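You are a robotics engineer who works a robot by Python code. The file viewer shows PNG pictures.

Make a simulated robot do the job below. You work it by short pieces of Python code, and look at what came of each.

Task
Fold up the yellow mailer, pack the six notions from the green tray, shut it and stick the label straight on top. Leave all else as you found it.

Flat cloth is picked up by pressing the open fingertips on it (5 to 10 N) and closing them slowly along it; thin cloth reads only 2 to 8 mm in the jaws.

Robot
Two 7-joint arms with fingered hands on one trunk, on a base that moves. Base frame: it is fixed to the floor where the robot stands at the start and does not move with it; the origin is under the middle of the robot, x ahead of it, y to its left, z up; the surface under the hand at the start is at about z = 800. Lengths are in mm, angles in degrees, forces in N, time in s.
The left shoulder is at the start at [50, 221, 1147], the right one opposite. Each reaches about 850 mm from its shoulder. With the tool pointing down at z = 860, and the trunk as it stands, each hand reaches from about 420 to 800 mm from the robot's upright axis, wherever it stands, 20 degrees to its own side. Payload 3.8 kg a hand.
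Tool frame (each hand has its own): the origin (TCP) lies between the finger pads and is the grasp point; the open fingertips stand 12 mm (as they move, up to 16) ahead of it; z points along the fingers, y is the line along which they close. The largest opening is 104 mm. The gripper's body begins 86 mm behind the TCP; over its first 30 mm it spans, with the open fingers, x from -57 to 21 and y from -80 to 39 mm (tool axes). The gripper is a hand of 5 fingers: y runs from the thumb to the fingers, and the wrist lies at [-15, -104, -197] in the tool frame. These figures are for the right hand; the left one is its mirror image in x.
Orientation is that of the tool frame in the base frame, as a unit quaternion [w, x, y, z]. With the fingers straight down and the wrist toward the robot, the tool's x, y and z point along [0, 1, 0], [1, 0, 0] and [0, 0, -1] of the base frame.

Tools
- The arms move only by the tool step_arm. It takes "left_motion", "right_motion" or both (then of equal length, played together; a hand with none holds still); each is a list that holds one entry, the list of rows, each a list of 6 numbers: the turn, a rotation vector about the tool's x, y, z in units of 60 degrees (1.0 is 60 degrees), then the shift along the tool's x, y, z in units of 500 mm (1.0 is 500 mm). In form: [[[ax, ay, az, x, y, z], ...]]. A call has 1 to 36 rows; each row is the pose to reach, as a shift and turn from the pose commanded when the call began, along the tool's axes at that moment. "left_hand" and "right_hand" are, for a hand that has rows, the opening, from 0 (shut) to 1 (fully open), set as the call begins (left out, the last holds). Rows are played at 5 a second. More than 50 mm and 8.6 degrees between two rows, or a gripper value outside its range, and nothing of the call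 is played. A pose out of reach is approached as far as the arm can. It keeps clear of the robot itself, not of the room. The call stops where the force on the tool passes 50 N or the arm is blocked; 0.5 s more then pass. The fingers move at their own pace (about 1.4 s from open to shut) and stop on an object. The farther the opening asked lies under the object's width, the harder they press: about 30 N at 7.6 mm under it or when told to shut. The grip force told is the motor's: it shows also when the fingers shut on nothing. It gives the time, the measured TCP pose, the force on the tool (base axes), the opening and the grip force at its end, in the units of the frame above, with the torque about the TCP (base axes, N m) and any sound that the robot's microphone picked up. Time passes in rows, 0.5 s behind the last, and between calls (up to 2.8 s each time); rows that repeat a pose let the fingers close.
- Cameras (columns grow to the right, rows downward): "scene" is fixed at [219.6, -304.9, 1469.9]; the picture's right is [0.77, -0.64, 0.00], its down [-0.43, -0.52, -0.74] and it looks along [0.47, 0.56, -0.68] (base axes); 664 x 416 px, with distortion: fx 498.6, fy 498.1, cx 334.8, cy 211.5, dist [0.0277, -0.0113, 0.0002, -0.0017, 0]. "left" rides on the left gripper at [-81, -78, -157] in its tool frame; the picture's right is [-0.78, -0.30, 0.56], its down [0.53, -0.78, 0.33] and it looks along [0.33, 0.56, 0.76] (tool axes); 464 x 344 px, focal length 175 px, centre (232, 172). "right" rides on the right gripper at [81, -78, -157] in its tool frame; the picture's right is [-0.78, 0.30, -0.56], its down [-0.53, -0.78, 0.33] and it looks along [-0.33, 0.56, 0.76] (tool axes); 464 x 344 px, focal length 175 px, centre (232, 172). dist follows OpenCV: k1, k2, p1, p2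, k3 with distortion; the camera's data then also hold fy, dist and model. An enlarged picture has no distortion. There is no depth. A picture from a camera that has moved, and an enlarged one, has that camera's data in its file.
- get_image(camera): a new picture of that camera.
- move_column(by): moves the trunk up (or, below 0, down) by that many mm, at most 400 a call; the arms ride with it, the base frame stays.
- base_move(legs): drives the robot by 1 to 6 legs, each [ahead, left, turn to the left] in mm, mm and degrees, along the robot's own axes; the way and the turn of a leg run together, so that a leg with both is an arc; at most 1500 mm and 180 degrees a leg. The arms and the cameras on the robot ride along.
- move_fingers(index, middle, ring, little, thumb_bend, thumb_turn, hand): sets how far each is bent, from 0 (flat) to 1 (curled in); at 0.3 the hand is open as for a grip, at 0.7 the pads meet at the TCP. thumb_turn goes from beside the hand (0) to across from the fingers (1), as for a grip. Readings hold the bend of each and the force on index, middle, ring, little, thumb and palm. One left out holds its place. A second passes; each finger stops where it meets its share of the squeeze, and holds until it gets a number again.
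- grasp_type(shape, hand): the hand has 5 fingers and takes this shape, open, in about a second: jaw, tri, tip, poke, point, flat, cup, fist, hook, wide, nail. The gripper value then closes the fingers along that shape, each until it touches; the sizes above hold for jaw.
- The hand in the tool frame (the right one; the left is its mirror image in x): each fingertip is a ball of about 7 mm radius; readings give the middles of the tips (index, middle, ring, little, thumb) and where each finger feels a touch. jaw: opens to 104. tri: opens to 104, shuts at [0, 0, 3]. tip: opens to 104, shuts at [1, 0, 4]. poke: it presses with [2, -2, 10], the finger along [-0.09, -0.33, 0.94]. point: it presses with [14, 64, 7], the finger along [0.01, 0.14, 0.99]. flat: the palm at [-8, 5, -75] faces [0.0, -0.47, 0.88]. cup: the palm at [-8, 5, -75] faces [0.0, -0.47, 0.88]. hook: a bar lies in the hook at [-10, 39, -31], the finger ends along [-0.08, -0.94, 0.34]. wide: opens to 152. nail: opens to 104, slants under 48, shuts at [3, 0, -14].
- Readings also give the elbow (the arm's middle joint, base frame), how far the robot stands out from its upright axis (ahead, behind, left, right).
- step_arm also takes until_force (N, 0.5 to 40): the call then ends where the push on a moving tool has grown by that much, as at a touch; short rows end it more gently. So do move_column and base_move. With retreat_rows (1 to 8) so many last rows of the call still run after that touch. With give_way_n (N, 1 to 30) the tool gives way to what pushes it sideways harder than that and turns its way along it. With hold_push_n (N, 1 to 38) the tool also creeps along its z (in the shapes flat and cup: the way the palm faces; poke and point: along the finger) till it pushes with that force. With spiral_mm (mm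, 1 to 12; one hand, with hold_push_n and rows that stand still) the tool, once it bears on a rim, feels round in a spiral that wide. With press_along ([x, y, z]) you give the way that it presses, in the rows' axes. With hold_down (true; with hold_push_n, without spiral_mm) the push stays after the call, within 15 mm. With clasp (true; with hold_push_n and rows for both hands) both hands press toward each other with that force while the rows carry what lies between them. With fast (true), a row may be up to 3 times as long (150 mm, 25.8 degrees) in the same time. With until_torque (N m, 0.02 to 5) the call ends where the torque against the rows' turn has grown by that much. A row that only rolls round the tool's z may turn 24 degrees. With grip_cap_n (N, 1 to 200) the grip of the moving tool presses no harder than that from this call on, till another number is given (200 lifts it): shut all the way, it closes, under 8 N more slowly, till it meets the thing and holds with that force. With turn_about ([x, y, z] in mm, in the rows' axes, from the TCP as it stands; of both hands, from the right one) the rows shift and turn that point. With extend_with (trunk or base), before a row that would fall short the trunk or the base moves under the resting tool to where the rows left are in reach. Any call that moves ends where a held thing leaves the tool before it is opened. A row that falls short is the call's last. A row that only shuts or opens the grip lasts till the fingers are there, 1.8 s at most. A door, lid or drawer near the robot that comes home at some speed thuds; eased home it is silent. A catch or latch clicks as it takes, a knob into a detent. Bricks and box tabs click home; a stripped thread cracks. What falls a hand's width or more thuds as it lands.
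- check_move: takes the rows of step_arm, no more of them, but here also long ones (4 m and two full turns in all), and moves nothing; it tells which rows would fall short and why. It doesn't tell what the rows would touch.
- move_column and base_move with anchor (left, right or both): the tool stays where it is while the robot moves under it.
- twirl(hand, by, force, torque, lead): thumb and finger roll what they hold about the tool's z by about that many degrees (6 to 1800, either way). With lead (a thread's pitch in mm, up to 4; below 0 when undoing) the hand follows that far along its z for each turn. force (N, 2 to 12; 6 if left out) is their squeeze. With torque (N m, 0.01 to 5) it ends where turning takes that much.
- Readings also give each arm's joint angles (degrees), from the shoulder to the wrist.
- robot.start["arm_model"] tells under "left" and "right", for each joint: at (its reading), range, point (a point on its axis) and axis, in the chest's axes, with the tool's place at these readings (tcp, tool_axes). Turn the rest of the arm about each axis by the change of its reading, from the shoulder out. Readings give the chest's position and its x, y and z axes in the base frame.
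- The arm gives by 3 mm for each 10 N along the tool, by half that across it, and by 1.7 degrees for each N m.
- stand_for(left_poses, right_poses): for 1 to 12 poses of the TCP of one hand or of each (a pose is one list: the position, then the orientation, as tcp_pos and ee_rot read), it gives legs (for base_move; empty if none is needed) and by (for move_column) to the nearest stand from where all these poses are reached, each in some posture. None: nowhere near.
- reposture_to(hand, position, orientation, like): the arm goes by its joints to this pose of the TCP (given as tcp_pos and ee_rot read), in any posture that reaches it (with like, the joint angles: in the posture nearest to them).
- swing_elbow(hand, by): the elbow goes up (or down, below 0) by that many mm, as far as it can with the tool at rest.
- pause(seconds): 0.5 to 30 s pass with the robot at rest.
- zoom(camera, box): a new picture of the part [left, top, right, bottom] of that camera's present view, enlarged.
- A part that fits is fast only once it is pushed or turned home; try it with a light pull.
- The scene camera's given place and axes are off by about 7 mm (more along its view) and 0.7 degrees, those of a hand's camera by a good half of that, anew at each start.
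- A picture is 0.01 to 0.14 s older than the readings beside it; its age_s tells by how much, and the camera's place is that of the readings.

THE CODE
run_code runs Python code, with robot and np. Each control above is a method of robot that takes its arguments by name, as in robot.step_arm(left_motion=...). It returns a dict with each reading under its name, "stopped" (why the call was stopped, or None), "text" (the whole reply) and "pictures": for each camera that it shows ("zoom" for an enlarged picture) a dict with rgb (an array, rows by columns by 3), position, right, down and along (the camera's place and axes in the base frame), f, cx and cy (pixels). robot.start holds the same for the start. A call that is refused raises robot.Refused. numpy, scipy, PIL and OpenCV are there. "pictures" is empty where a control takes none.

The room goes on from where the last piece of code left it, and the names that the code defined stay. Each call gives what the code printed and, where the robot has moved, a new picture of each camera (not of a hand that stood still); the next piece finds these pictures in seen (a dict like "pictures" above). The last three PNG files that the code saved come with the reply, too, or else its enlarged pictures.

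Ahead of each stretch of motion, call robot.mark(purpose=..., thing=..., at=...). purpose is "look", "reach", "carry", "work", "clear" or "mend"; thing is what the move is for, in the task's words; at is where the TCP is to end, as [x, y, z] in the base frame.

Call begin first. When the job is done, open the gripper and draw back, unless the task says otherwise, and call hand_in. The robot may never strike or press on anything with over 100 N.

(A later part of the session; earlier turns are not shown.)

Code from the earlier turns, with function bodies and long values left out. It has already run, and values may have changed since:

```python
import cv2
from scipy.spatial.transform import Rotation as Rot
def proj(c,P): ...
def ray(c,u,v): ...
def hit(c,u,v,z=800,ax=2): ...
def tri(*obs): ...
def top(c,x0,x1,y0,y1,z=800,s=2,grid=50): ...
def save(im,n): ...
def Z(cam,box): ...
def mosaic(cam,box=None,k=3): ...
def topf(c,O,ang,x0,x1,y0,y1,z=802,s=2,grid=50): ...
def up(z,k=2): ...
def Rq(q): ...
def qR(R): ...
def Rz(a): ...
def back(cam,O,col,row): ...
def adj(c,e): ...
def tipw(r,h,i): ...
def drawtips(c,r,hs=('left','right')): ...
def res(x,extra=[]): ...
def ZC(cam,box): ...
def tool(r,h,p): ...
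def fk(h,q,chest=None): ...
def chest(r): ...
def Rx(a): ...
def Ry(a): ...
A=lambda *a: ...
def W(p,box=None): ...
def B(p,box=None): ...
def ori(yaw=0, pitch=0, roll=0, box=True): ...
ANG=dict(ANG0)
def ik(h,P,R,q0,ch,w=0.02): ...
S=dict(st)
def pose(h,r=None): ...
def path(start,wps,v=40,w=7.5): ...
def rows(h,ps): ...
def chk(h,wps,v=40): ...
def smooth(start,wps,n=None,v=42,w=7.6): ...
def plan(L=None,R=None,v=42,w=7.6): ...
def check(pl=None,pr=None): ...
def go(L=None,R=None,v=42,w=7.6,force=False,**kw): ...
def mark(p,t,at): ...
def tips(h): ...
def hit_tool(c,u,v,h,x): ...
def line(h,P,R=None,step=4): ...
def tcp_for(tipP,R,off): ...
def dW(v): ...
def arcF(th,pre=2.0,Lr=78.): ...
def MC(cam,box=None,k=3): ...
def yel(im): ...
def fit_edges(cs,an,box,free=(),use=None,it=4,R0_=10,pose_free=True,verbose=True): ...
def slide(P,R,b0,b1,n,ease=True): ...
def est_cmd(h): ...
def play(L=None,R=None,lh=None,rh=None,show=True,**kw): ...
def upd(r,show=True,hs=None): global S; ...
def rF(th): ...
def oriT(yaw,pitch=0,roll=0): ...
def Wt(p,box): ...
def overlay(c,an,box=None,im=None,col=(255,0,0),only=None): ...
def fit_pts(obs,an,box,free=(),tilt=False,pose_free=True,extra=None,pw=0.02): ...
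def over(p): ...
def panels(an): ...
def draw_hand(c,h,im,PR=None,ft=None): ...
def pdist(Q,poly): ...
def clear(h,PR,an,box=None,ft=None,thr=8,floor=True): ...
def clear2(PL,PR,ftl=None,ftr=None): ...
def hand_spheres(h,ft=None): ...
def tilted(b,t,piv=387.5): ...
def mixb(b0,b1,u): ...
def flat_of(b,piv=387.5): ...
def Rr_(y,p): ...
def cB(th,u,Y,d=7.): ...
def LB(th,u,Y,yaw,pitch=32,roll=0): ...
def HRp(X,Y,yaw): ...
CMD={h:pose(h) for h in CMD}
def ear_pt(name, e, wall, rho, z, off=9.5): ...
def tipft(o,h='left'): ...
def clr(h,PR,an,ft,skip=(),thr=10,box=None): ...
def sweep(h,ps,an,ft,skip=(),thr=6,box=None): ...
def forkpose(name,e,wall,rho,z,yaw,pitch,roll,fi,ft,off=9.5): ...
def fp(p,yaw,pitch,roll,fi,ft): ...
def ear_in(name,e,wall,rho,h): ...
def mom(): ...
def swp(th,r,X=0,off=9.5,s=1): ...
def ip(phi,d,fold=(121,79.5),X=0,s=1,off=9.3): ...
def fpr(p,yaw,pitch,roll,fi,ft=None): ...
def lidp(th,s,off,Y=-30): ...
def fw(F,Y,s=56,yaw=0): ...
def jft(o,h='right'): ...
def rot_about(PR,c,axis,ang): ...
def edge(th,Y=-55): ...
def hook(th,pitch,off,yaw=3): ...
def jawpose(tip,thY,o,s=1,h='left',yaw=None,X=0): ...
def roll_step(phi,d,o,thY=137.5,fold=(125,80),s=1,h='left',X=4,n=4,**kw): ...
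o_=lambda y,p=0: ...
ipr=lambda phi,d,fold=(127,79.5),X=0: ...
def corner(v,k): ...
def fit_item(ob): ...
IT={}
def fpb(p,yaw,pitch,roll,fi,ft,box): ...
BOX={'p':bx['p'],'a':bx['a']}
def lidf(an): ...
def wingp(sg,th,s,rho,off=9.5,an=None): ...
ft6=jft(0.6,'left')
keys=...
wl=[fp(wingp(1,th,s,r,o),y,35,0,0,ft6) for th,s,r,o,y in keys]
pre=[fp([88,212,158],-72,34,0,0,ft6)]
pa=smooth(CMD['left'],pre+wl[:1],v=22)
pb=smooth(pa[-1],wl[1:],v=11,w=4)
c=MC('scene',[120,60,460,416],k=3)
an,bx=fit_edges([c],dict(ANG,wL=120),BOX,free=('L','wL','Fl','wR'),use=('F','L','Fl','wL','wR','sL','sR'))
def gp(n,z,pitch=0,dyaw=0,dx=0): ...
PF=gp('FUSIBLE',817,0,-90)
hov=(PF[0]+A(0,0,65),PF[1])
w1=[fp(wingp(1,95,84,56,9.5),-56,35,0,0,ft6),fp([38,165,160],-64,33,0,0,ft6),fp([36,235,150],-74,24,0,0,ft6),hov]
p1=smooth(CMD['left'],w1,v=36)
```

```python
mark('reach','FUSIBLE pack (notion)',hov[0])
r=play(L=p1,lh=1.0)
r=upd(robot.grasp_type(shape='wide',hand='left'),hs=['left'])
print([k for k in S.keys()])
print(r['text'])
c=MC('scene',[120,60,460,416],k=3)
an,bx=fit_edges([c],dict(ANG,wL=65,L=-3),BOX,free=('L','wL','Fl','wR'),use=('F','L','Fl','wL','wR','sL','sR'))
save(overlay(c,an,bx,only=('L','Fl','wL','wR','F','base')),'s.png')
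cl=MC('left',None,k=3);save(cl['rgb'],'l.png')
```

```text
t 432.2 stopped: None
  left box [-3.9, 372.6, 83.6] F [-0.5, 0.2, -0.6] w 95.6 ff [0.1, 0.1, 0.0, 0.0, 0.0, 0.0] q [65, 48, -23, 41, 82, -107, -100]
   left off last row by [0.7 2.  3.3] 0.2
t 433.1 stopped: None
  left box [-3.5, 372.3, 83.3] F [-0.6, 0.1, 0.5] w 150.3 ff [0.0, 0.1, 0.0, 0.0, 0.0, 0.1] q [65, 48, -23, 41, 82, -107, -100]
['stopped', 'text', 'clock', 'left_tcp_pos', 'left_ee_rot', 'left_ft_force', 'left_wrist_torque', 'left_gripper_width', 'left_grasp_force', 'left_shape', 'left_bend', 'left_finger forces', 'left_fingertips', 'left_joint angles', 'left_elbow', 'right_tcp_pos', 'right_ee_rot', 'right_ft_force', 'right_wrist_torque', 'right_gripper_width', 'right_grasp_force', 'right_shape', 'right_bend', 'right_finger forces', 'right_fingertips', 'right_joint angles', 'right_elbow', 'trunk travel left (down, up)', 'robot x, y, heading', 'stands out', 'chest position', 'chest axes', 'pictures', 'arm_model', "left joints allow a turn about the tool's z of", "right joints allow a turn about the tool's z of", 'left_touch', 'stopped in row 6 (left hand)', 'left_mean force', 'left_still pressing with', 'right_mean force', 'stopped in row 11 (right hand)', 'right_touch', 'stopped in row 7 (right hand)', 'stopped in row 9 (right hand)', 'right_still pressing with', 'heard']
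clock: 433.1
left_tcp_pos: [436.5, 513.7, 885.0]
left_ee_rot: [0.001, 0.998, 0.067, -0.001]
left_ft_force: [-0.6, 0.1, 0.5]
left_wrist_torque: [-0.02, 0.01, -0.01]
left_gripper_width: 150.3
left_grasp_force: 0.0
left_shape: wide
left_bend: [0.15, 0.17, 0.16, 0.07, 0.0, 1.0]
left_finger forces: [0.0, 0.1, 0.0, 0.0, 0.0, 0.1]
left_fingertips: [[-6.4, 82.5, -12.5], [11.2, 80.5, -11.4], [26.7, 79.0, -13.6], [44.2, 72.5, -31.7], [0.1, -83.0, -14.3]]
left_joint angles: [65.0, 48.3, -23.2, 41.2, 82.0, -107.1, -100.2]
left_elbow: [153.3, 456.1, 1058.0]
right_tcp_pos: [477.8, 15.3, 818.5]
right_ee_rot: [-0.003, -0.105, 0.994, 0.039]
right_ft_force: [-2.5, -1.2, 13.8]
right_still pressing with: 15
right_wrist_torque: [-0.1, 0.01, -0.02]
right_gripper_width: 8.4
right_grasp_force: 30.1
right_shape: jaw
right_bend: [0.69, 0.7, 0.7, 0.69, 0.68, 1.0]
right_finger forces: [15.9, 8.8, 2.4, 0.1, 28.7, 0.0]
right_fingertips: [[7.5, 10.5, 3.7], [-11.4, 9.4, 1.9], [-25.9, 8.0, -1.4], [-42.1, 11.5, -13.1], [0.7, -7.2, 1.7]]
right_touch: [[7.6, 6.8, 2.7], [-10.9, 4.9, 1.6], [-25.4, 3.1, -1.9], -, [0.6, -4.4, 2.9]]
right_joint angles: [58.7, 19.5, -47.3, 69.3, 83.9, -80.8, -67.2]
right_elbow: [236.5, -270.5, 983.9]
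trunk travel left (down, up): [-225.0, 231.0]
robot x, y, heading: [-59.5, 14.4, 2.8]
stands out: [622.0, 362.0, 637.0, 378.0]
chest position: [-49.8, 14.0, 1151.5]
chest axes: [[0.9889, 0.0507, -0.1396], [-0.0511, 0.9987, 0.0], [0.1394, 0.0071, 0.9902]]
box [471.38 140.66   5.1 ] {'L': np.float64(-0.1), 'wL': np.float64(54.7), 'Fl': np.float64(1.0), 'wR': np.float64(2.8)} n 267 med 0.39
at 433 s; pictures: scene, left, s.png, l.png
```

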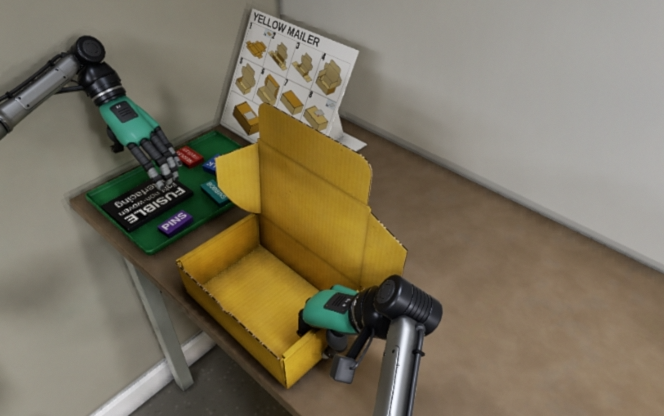

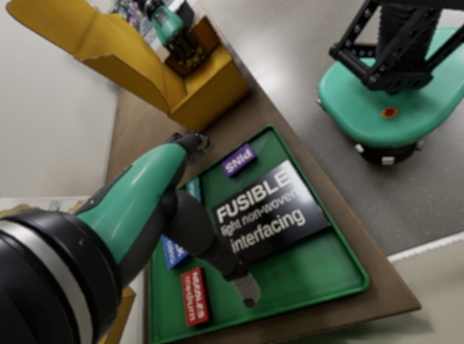

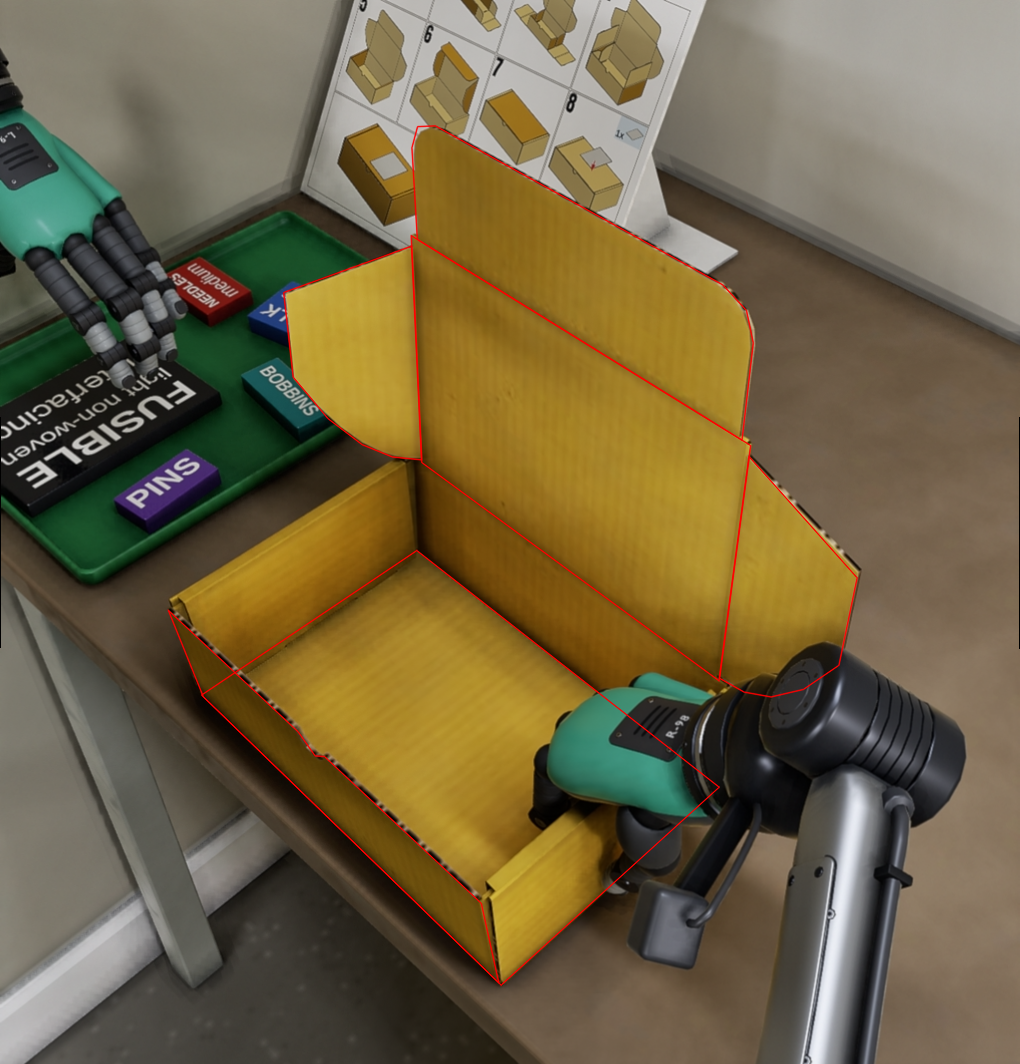

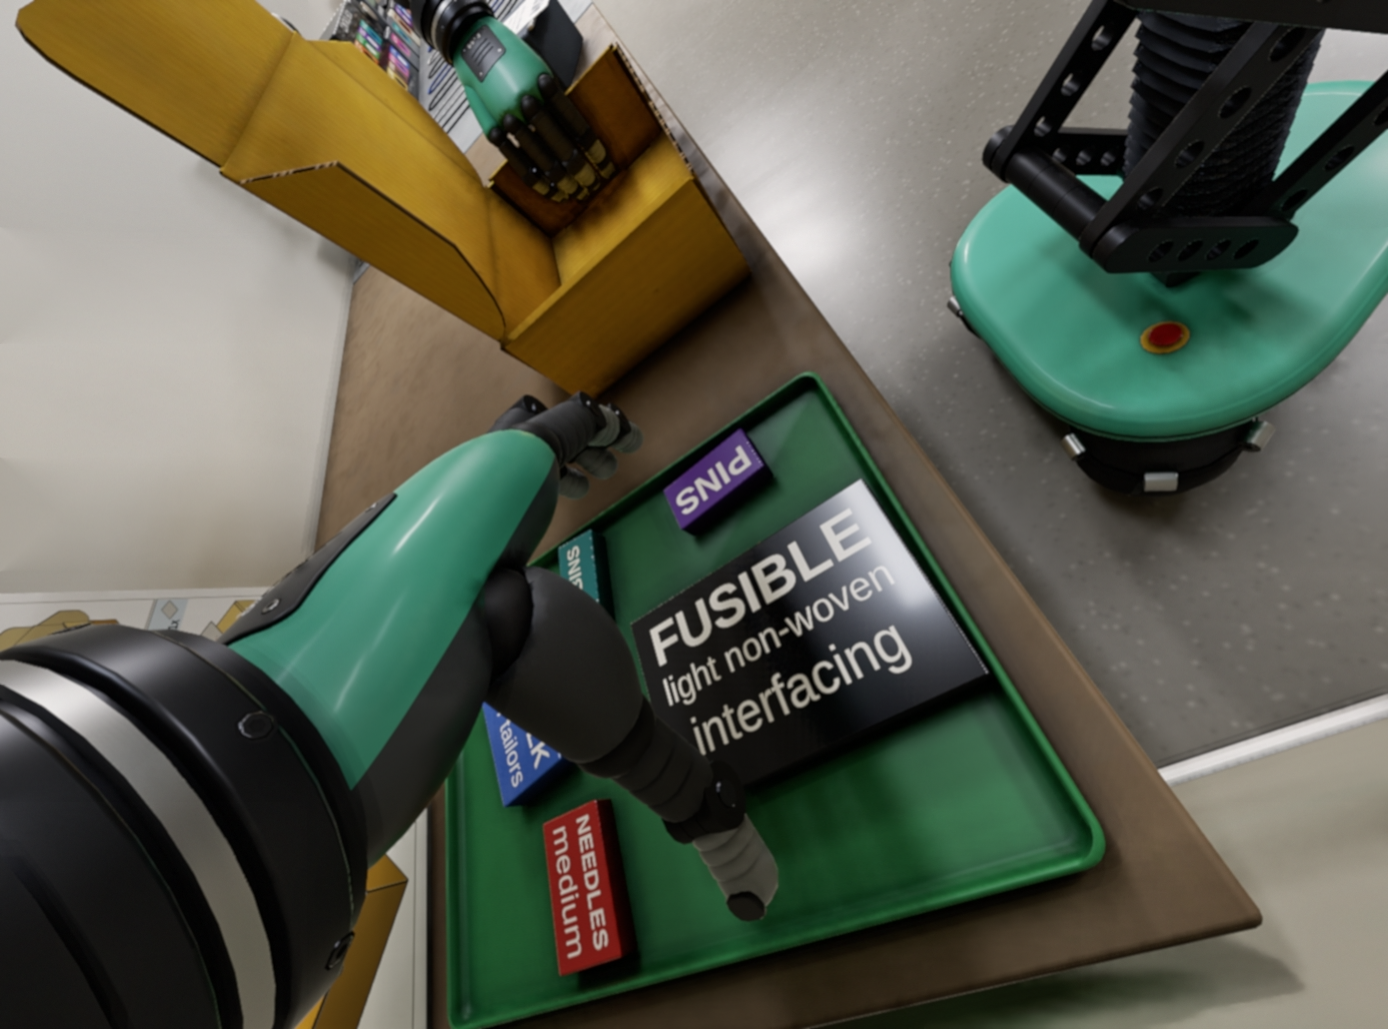

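```python
BOX={'p':bx['p'],'a':bx['a']};ANG.update(an)
def ovit(c,its=None,col=(255,0,0)):
    im=c['rgb'].copy()
    for n,v in (its or IT).items():
        R=Rz(v[2])
        for z,cc in((v[5],col),(v[6],(0,255,255))):
            P=np.array([A(v[0],v[1],z)+R@A(a*v[3]/2,b*v[4]/2,0) for a,b in((1,1),(1,-1),(-1,-1),(-1,1))])
            for q in proj(c,P): cv2.circle(im,tuple((q*16).astype(int)),40,cc,1,cv2.LINE_AA,4)
    return im
cl=MC('left',[140,120,350,335],k=5);save(ovit(cl),'l.png')
```

```text
at 433 s; pictures: l.png
```

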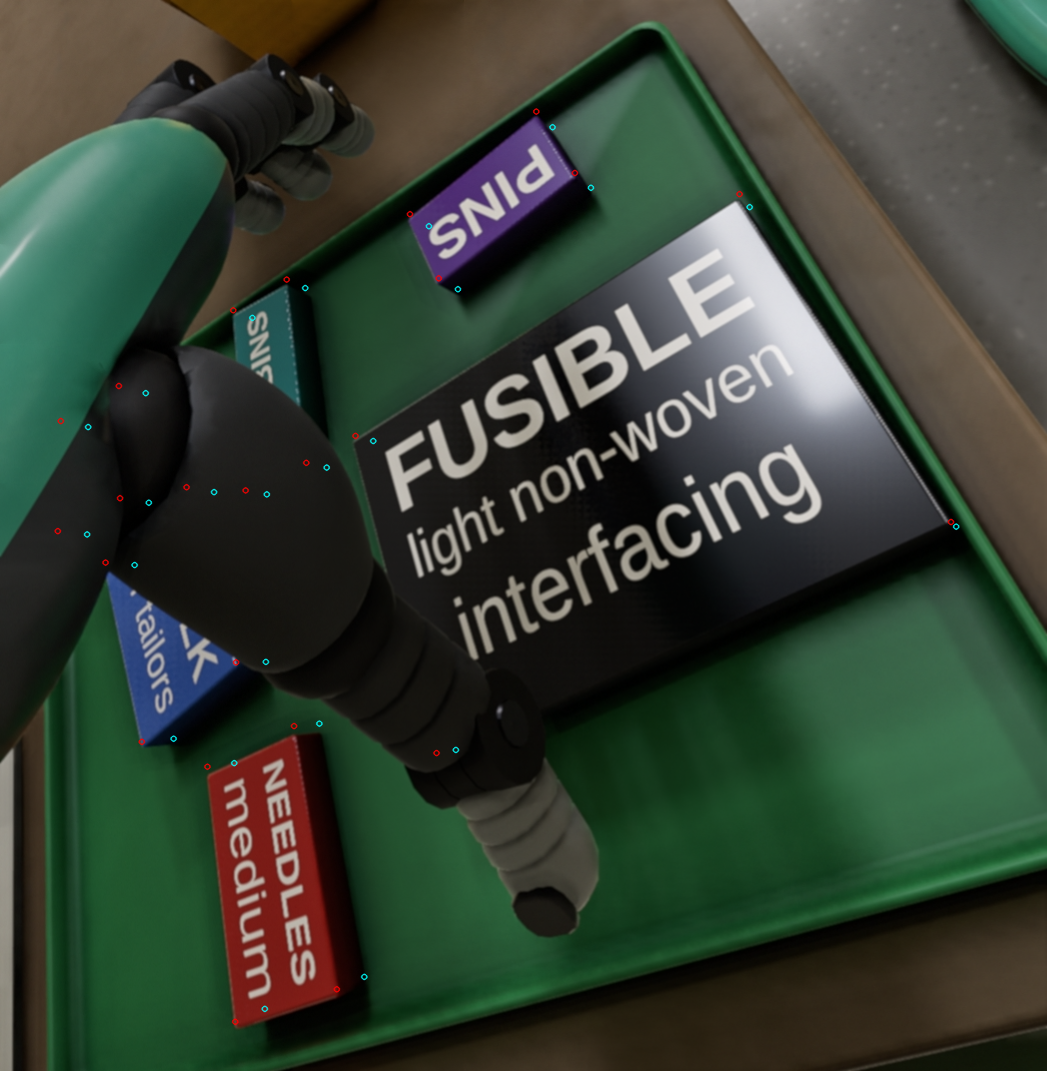

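```python
for k in IT: IT[k]=np.array(IT[k],float);IT[k][1]+=1.3
fr6=jft(0.6,'right')
PR0,RR0=pose('right')
wr=[(PR0+dW([0,2,10]),RR0),(PR0+dW([0,0,85]),ori(92,8)),fp([35,-180,150],80,26,0,0,fr6),fp([72,-214,152],74,33,0,0,fr6),fp([104,-208,150],72,35,0,0,fr6),fp(wingp(-1,3,68,60,20),72,35,0,0,fr6)]
pr=[CMD['right']]*2+smooth(CMD['right'],wr,v=30)
print(len(pr),sweep('right',pr[3:],ANG,jft(0.45),thr=10))
PF=gp('FUSIBLE',832,0,-90)
pl=smooth(CMD['left'],[PF],n=5);pl=pl+[pl[-1]]*(len(pr)-5)
print(check(pl,pr))
```

```text
14 {'f3-wR': (8, 5), 't3-wR': (7, 5), 'f0-wR': (6, 10), 't0-wR': (7, 10)}
every row is in reach
at 433 s; pictures: scene
```

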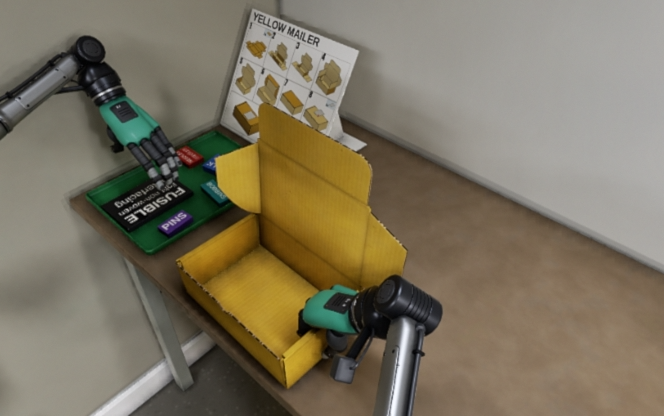

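```python
wr=[(PR0+dW([0,2,10]),RR0),(PR0+dW([-2,0,85]),ori(92,8)),fp([18,-180,150],80,26,0,0,fr6),fp([58,-220,152],74,33,0,0,fr6),fp([102,-212,150],72,35,0,0,fr6),fp(wingp(-1,3,68,60,22),72,35,0,0,fr6)]
pr=[CMD['right']]*2+smooth(CMD['right'],wr,v=30)
print(len(pr),sweep('right',pr[3:],ANG,fr6,thr=14))
pl=smooth(CMD['left'],[PF],n=len(pr))
mark('reach','FUSIBLE pack (notion)',PF[0])
r=play(L=pl,R=pr,lh=0.75,rh=0.6,show='both')
print(S['left_fingertips'],S['left_tcp_pos'])
cl=MC('left',[100,60,400,335],k=4);save(ovit(cl),'l.png')
```

```text
14 {'f0-wR': (7, 10), 't0-wR': (10, 10)}
t 436.5 stopped: None
  left box [-2.0, 371.1, 25.1] F [0.6, 0.3, -0.2] w 114.2 ff [0.0, 0.0, 0.0, 0.0, 0.0, 0.1] q [61, 46, -23, 38, 81, -102, -105]
  right box [107.2, -212.3, 121.2] F [-0.1, -0.6, -0.2] w 61.4 ff [0.0, 0.0, 0.0, 0.1, 0.0, 0.1] q [60, 22, -25, 54, 100, -74, -74]
   left off last row by [ 0.7 -3.1 -5.2] 0.2
   right off last row by [ 2.3  0.4 -4. ] 0.6
[[-6.4, 63.8, -0.5], [10.8, 63.8, 1.5], [27.1, 64.8, -2.0], [42.4, 62.1, -22.0], [-0.5, -65.4, -1.5]] [436.4, 510.1, 826.8]
at 437 s; pictures: scene, right, left, l.png
```

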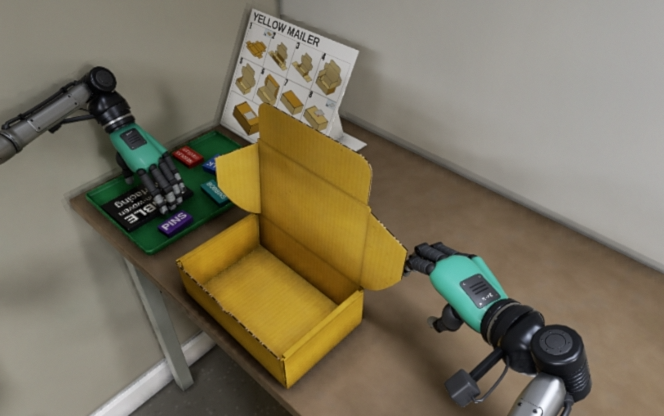

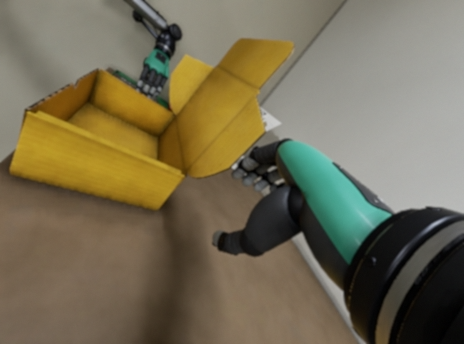

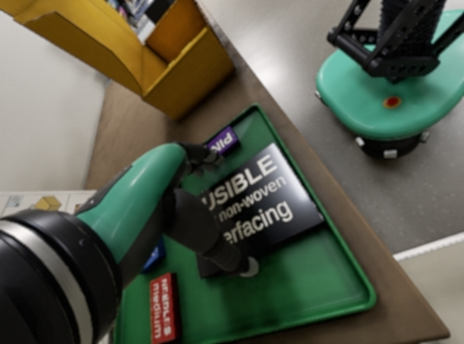

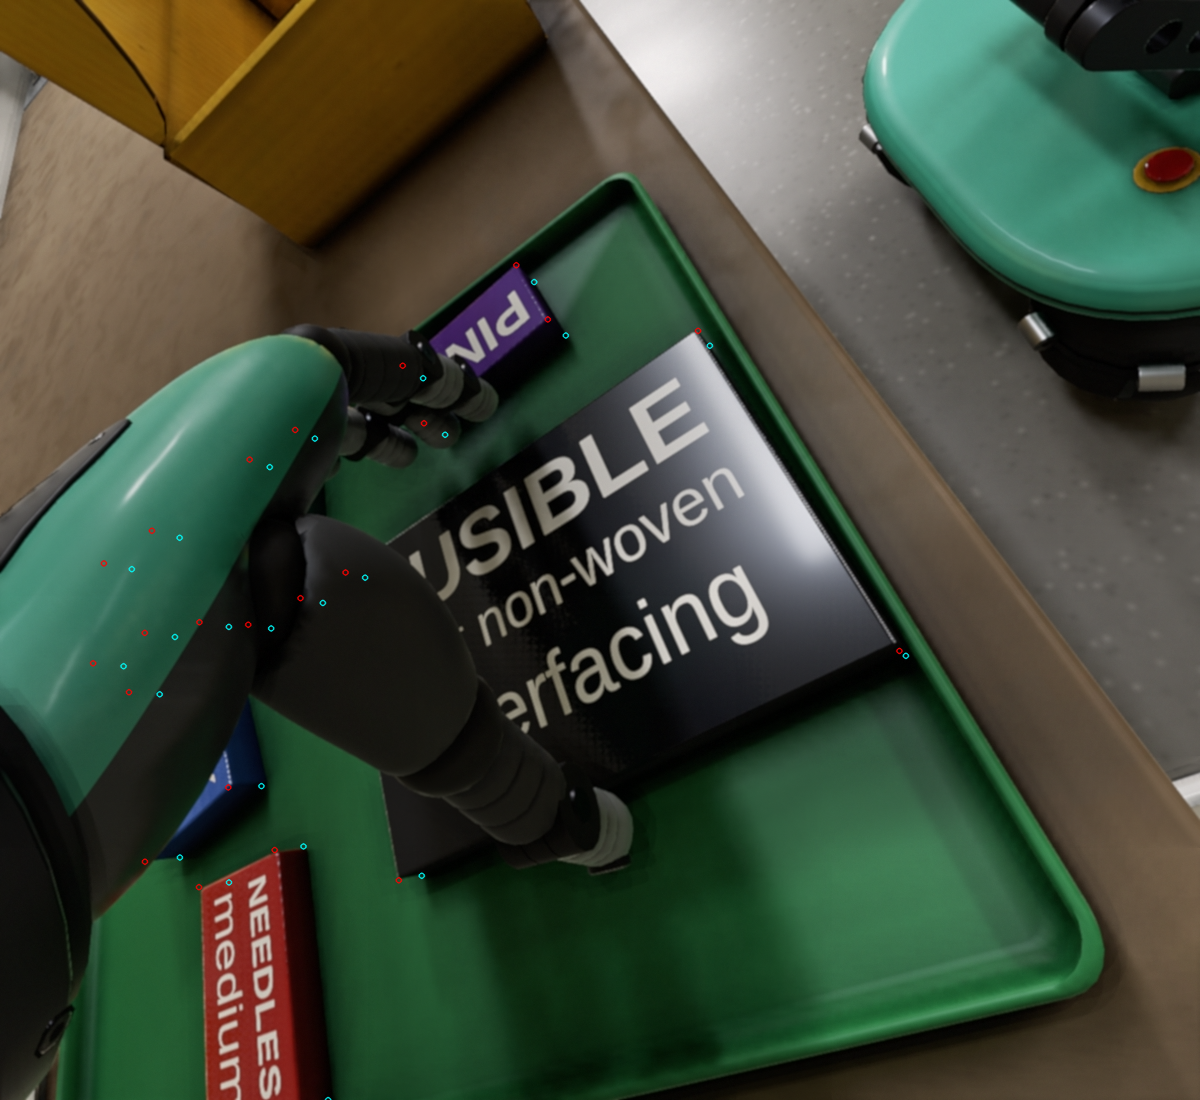

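```python
r=robot.get_image(camera='left');print([k for k in r.keys()]);print(r['text'][:600])
print(robot.check_move(left_motion=[[[0,0,0,0,0,0]]])['text'])
print(CMD['left'][0],CMD['right'][0])
```

```text
['stopped', 'text', 'taken', 'pictures']
taken
every row is in reach
left fingertips at the last pose, as now bent (base frame): [[439.0, 448.0, 828.0], [456.0, 450.0, 827.0], [472.0, 451.0, 830.0], [487.0, 456.0, 850.0], [428.0, 576.0, 830.0]]
[436.4 510.1 826.8] [597.  -61.3 922.9]
at 437 s; pictures: scene
```

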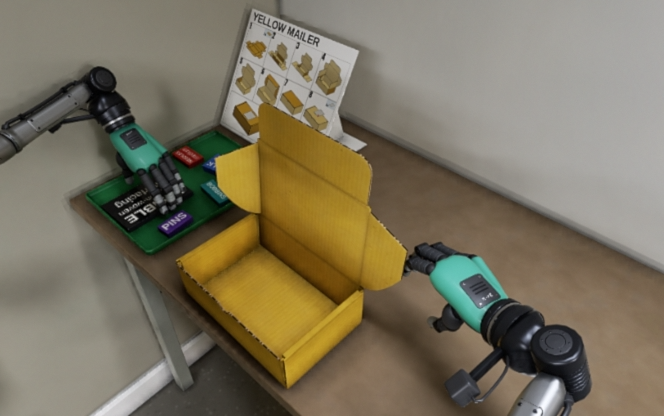

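```python
import re,json
def cmdpos(h,R=None):
    t=robot.check_move(**{h+'_motion':[[[0,0,0,0,0,0]]]})['text']
    T=np.array(json.loads(re.search(h+r' fingertips at the last pose.*?: (\[\[.*\]\])',t).group(1)));R=CMD[h][1] if R is None else R
    d=T-np.array(S[h+'_fingertips'])@R.T;return d.mean(0),float(np.abs(d-d.mean(0)).max())
def sync(*hs):
    for h in hs or('left','right'):
        P,e=cmdpos(h);print('  sync',h,np.round(P-CMD[h][0],1),'res',round(e,1));CMD[h]=(P,CMD[h][1])
sync()
mark('reach','FUSIBLE pack (notion)',[435.5,512.5,813])
P=A(435.5,512.5,808)
r=play(L=line('left',P,PF[1],step=3),until_force=3)
print(S['left_tcp_pos'],S['left_fingertips'],S.get('left_touch'));sync('left');print(CMD['left'][0])
```

```text
sync left [0.5 1.7 1.3] res 0.5
  sync right [-2.4 -0.2  1.8] res 1.0
t 438.6 stopped: stopped in row 7 (left hand): the force on the tool changed by as much as was asked; the commanded pose now lies on the row's line, as far along as the tool got
  left box [-1.6, 374.7, 10.7] F [-0.3, 0.8, 1.8] w 113.8 ff [0.0, 1.2, 0.0, 0.1, 0.0, 0.1] q [62, 45, -24, 34, 80, -101, -108]
   left off last row by [1.2 1.  3.9] 0.2
[436.5, 513.7, 812.4] [[-6.4, 63.8, -0.5], [11.1, 63.7, 2.5], [27.1, 64.8, -2.0], [42.4, 62.1, -22.0], [-0.5, -65.4, -1.5]] [None, [7.5, 67.5, 8.8], None, None, None]
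  sync left [-0.7 -1.4  0.3] res 0.9
[435.8501974  512.15750297 812.14523889]
at 439 s; pictures: scene, left
```

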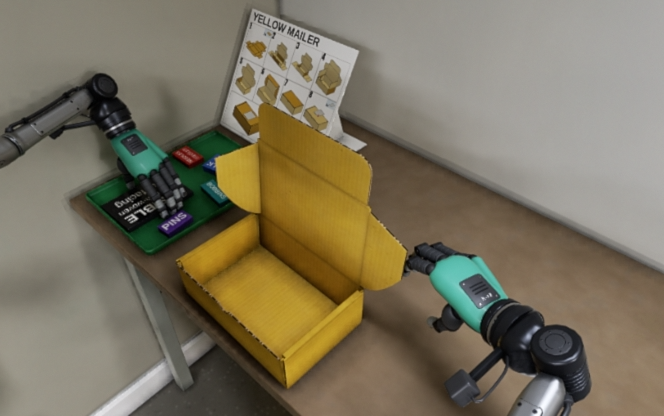

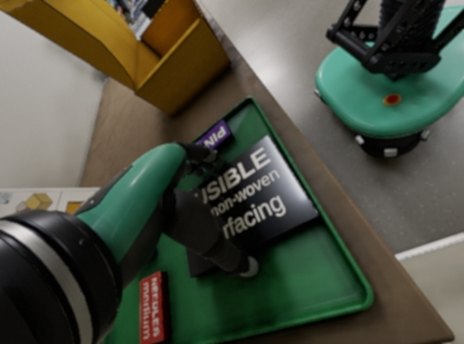

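```python
ZT=803.5
P=A(435.8,512.2,815.2)
mark('reach','FUSIBLE pack (notion)',P)
r=play(L=[(P,PF[1])]*3,lh=0.55,grip_cap_n=14)
print(S['left_tcp_pos'],S['left_fingertips'],S.get('left_touch'),S['left_grasp_force'])
cl=MC('left',[100,60,400,335],k=4);save(ovit(cl),'l.png')
```

```text
t 439.6 stopped: None
  left box [-2.4, 373.8, 15.4] F [-0.5, -0.1, 1.2] w 89.9 ff [5.3, 3.9, 1.1, 0.0, 8.5, 0.0] q [61, 46, -23, 35, 80, -101, -107]
[435.7, 512.8, 817.1] [[-5.9, 53.1, 4.0], [11.5, 52.9, 3.7], [26.6, 53.0, -0.1], [42.6, 49.0, -14.0], [0.6, -57.1, 2.4]] [[-7.1, 48.0, 1.2], [9.4, 50.1, 7.1], [27.1, 47.0, -0.1], None, [-0.1, -52.4, 0.1]] 14.1
at 440 s; pictures: scene, left, l.png
```

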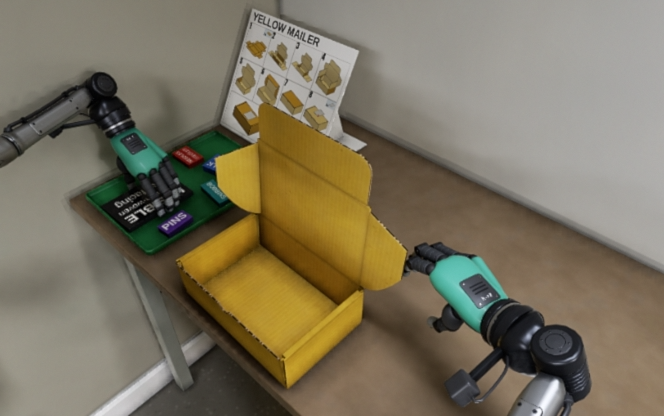

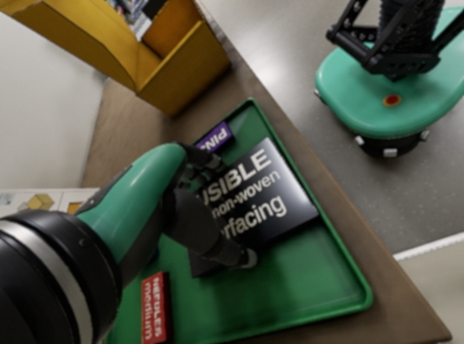

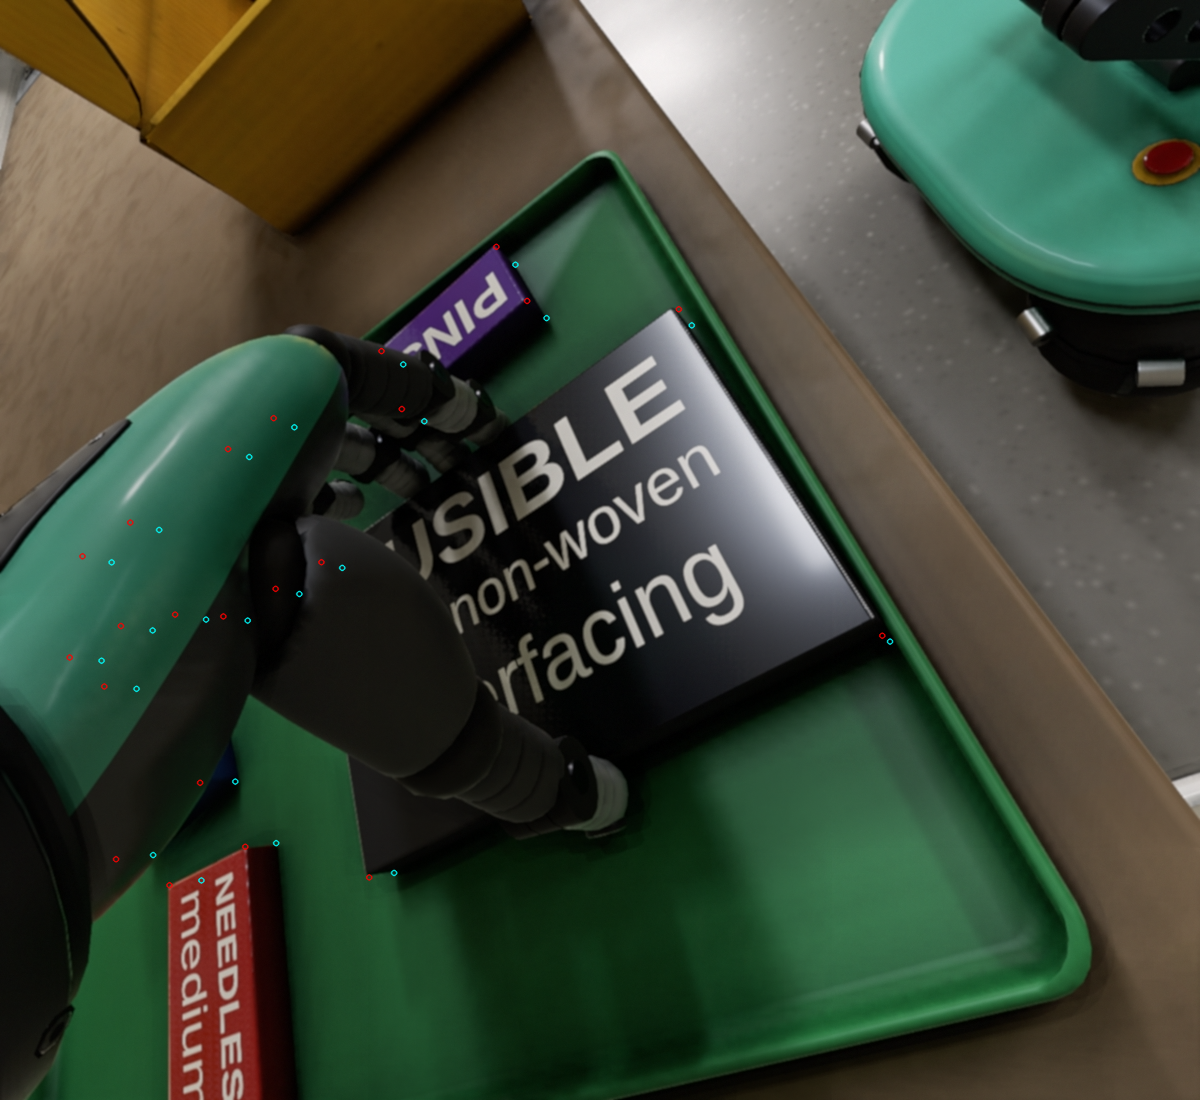

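```python
def itempts(sx,sy,z0,z1,cx=0,cy=0):
    o=[]
    for z in(z0,z1):
        for t in np.linspace(-1,1,13): o+=[(t*sx/2,sy/2,z),(t*sx/2,-sy/2,z),(sx/2,t*sy/2,z),(-sx/2,t*sy/2,z)]
    return np.array(o)+A(cx,cy,0)
def isweep(ps,pts,an=None,thr=12):
    o={};ps2=[]
    for a,b in zip(ps[:-1],ps[1:]):
        ps2+=[a,((a[0]+b[0])/2,a[1]@Rot.from_rotvec(Rot.from_matrix(a[1].T@b[1]).as_rotvec()/2).as_matrix())]
    for i,p in enumerate(ps2+[ps[-1]]):
        Pw=pts@p[1].T+p[0]
        for n,poly in panels(an or ANG).items():
            if n.startswith(('slot','base','e')):continue
            d=float(pdist(Pw,Wt(poly,BOX)).min())-1
            if d<thr and d<o.get(n,(99,))[0]:o[n]=(round(d),i/2)
    return o
c=MC('scene',[120,60,460,416],k=3);cr=MC('right',[0,20,330,230],k=3)
an,bx=fit_edges([c,cr],ANG,BOX,free=('L','wL','Fl','wR','F','Bk'),use=('F','L','Fl','wL','wR','sL','sR','Bk'),R0_=6)
BOX={'p':bx['p'],'a':bx['a']};ANG.update(an)
sync('left')
ftw=np.array(S['left_fingertips']);P0,R0l=CMD['left'];b0=B(P0);print(b0)
wp=[(P0+A(0,0,14),R0l),(W(b0+A(-5,-3,45)),ori(-84)),(W([-36,320,112]),ori(-52)),(W([-52,232,122]),ori(-14)),(W([-52,140,122]),ori(0)),(W([-24,58,118]),ori(0)),(W([3,34,98]),ori(0)),(W([4,33,60]),ori(0)),(W([4,33,24]),ori(0))]
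pl=smooth(CMD['left'],wp,v=34,w=7);print(len(pl),check(pl))
print(sweep('left',pl[3:],ANG,ftw,thr=14),isweep(pl,itempts(147.5,98,0,13,0,-2.2)))
print(clr('left',(W([4,33,13]),ori(0)),ANG,jft(1.03,'left'),thr=20),clear2(pl[-5],pose('right'),ftw,fr6))
```

```text
box [471.27 143.19   5.04] {'L': np.float64(0.9), 'wL': np.float64(57.8), 'Fl': np.float64(-2.6), 'wR': np.float64(-0.1), 'F': np.float64(88.4), 'Bk': np.float64(84.9)} n 366 med 0.28
  sync left [-0.5 -0.1  0.8] res 1.0
[ -3.44063169 370.67934977  14.3       ]
23 every row is in reach
{'t0-base': (10, 19), 't1-base': (11, 19), 'tt-base': (12, 19), 't0-floor': (13, 19), 't1-floor': (14, 19)} {}
{'t0-base': 1, 't1-base': 0, 't2-base': 4, 'tt-base': 2, 'tt-F': 13, 'f0-Bk': 15, 't0-Bk': 6, 'f1-Bk': 13, 't1-Bk': 6, 'f2-Bk': 15, 't2-Bk': 6, 'f3-Bk': 16, 't3-Bk': 11, 't0-floor': 3, 't1-floor': 2, 't2-floor': 6, 'tt-floor': 4} ('f0', 'f0', 216)
at 440 s; pictures: scene, 1307_zoom.png, 1308_zoom.png, 1309_zoom.png
```

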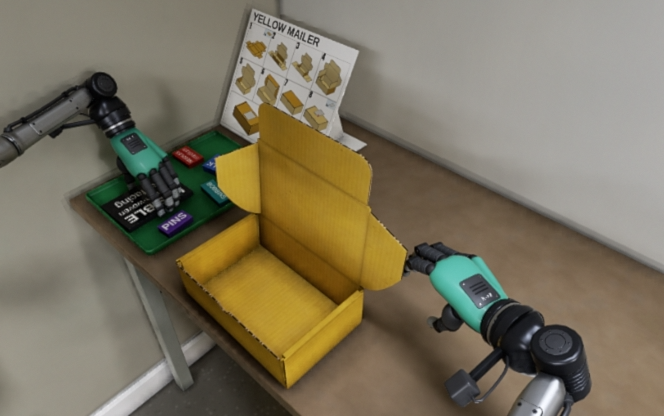

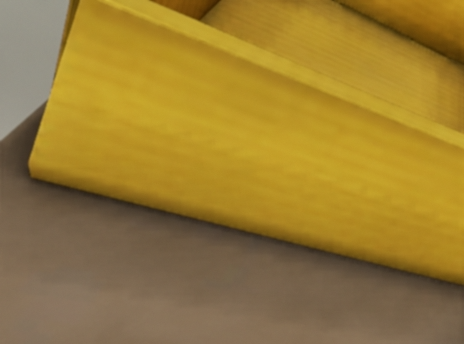

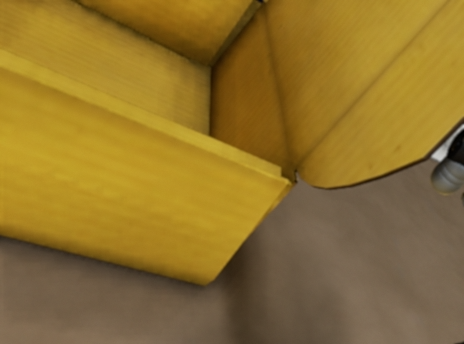

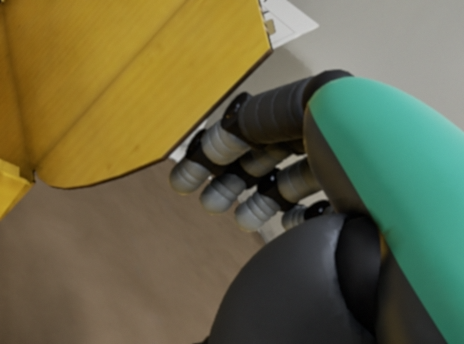

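```python
pl=smooth(CMD['left'],wp[:7],v=34,w=7)
mark('carry','FUSIBLE pack (notion)',W([4,33,13]))
r=play(L=pl);print(S['left_fingertips'],S.get('left_touch'),S['left_grasp_force'])
def ovh(c,pts,h='left',im=None,col=(255,0,0)):
    im=c['rgb'].copy() if im is None else im;P,R=pose(h)
    for q in proj(c,pts@R.T+P): cv2.circle(im,tuple((q*16).astype(int)),20,col,1,cv2.LINE_AA,4)
    return im
c=MC('scene',[120,100,400,400],k=3);pts=itempts(147.5,98,0,13,0,-2.2)
save(overlay(c,ANG,im=ovh(c,pts),only=('F','tL','tR'),col=(0,0,255)),'s.png')
cl=MC('left',None,k=3);save(overlay(cl,ANG,im=ovh(cl,pts),only=('F','tL','tR','base'),col=(0,0,255)),'l.png')
```

```text
t 444.2 stopped: None
  left box [2.1, 32.2, 95.6] F [-0.7, -1.1, 0.2] w 91.2 ff [8.0, 4.8, 1.8, 0.0, 13.8, 0.0] q [46, 33, -38, 113, 25, -93, 45]
   left off last row by [-0.9 -1.8 -2.4] 0.4
[[-5.8, 49.9, 2.9], [11.2, 50.8, 4.0], [28.2, 51.0, -0.2], [42.4, 43.8, -12.4], [0.2, -57.8, 2.0]] [[-6.3, 45.7, 3.0], [11.3, 46.1, 3.9], [28.0, 45.9, 0.4], None, [-0.5, -52.4, 3.6]] 13.9
at 444 s; pictures: scene, left, s.png, l.png
```

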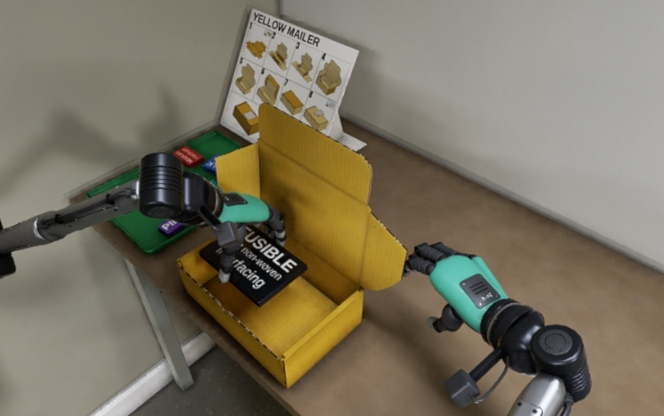

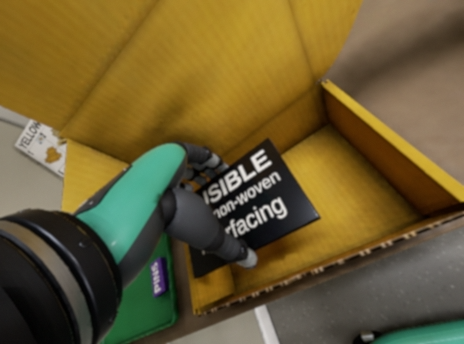

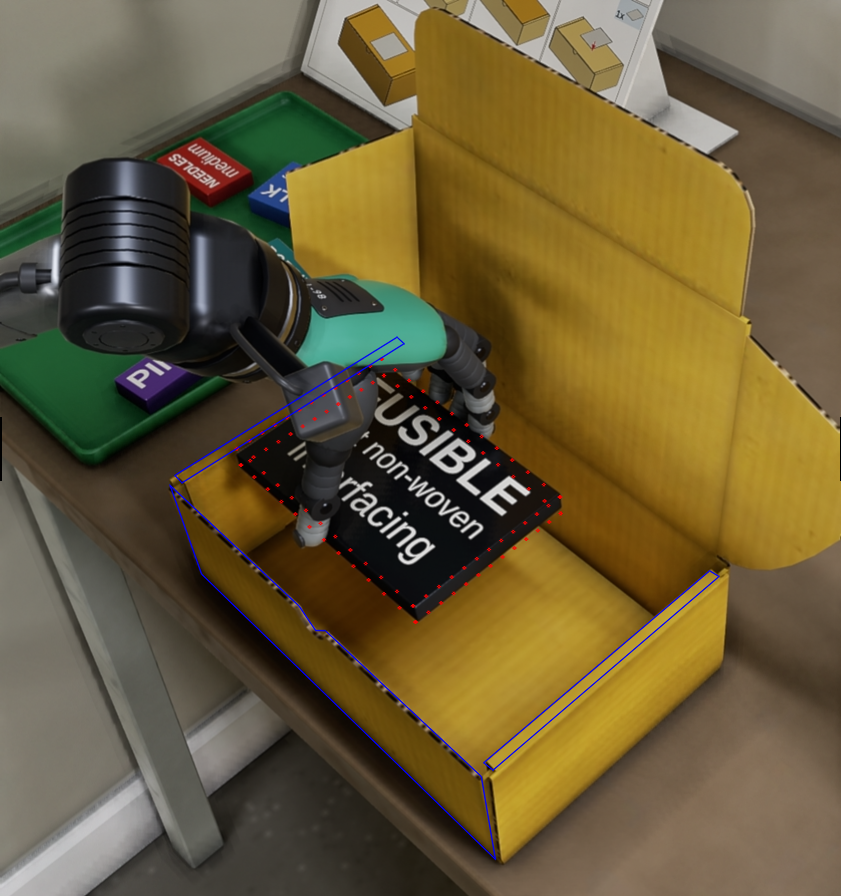

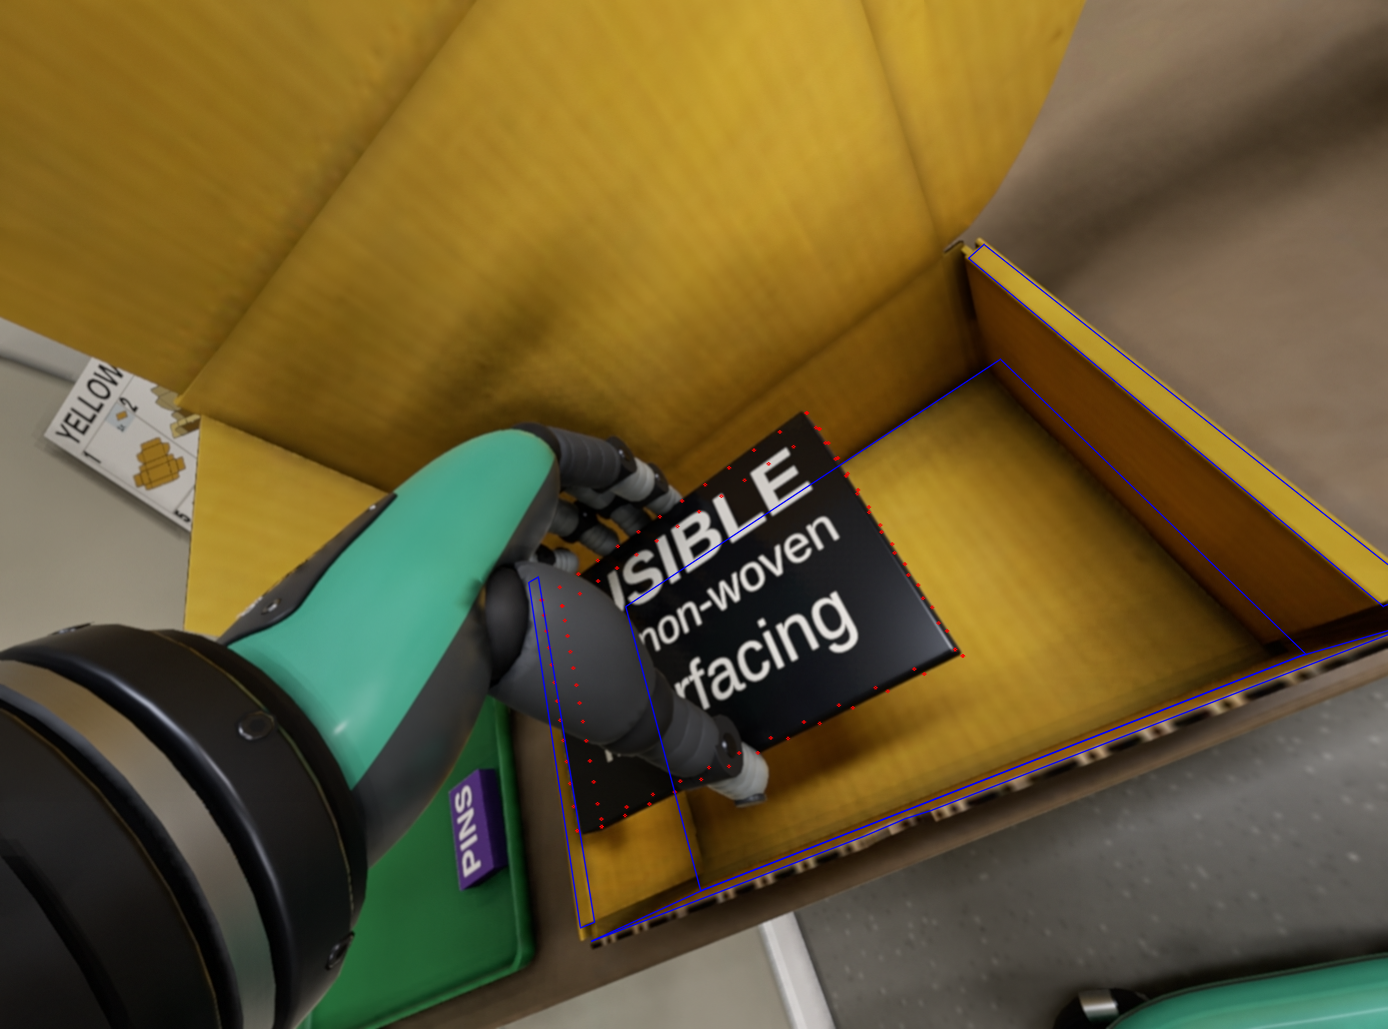

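```python
sync('left')
pl=smooth(CMD['left'],[(W([4,33,60]),ori(0)),(W([4,33,23]),ori(0))],v=22)
r=play(L=pl);sync('left')
r=play(L=line('left',W([4,33,7]),step=3),until_force=2.5);sync('left')
print(S['left_fingertips'],S.get('left_touch'),B(CMD['left'][0]))
print(S['right_fingertips'],S['right_gripper_width'])
for n,z in(('SNAPS',819),('NEEDLES',819),('CHALK',819),('BOBBINS',819),('PINS',819)):
    for pit in(0,5,10):
        p=gp(n,z,pit);print(n,pit,check(smooth(CMD['left'],[(W([-40,100,130]),ori(0)),(p[0]+A(0,0,60),p[1]),p]))[:300])
```

```text
sync left [1.3 1.9 1.8] res 0.7
t 445.9 stopped: None
  left box [4.1, 30.4, 22.3] F [-0.4, 0.2, 0.0] w 91.2 ff [7.8, 4.6, 1.7, 0.0, 13.6, 0.0] q [39, 33, -41, 109, 19, -83, 47]
   left off last row by [ 0.1 -2.6 -0.7] 0.3
  sync left [0.1 2.3 0.7] res 0.6
t 447.4 stopped: stopped in row 5 (left hand): the force on the tool changed by as much as was asked; the commanded pose now lies on the row's line, as far along as the tool got
  left box [3.5, 32.4, 15.6] F [-0.2, -0.1, 1.0] w 91.2 ff [7.8, 4.8, 1.7, 0.0, 13.9, 0.0] q [39, 34, -42, 108, 19, -82, 48]
   left off last row by [-0.5 -0.6  8.6] 0.3
  sync left [ 0.7  0.3 -1.1] res 0.5
[[-5.8, 49.9, 2.9], [11.2, 50.8, 4.0], [27.0, 50.8, 1.3], [42.4, 43.8, -12.4], [0.2, -57.8, 2.0]] [[-6.7, 45.9, 2.6], [10.7, 46.9, 4.6], [26.2, 46.1, 0.6], None, [0.1, -53.1, 2.7]] [ 4.23531549 32.6617727  14.5060354 ]
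[[5.9, 38.0, 3.6], [-11.0, 37.5, 4.8], [-27.4, 38.7, 0.2], [-43.3, 40.7, -11.9], [0.8, -38.2, 3.1]] 61.4
SNAPS 0 every row is in reach
SNAPS 5 every row is in reach
SNAPS 10 every row is in reach
NEEDLES 0 every row is in reach
NEEDLES 5 every row is in reach
NEEDLES 10 every row is in reach
CHALK 0 every row is in reach
CHALK 5 every row is in reach
CHALK 10 every row is in reach
BOBBINS 0 every row is in reach
BOBBINS 5 every row is in reach
BOBBINS 10 every row is in reach
PINS 0 every row is in reach
PINS 5 every row is in reach
PINS 10 every row is in reach
at 447 s; pictures: scene, left
```

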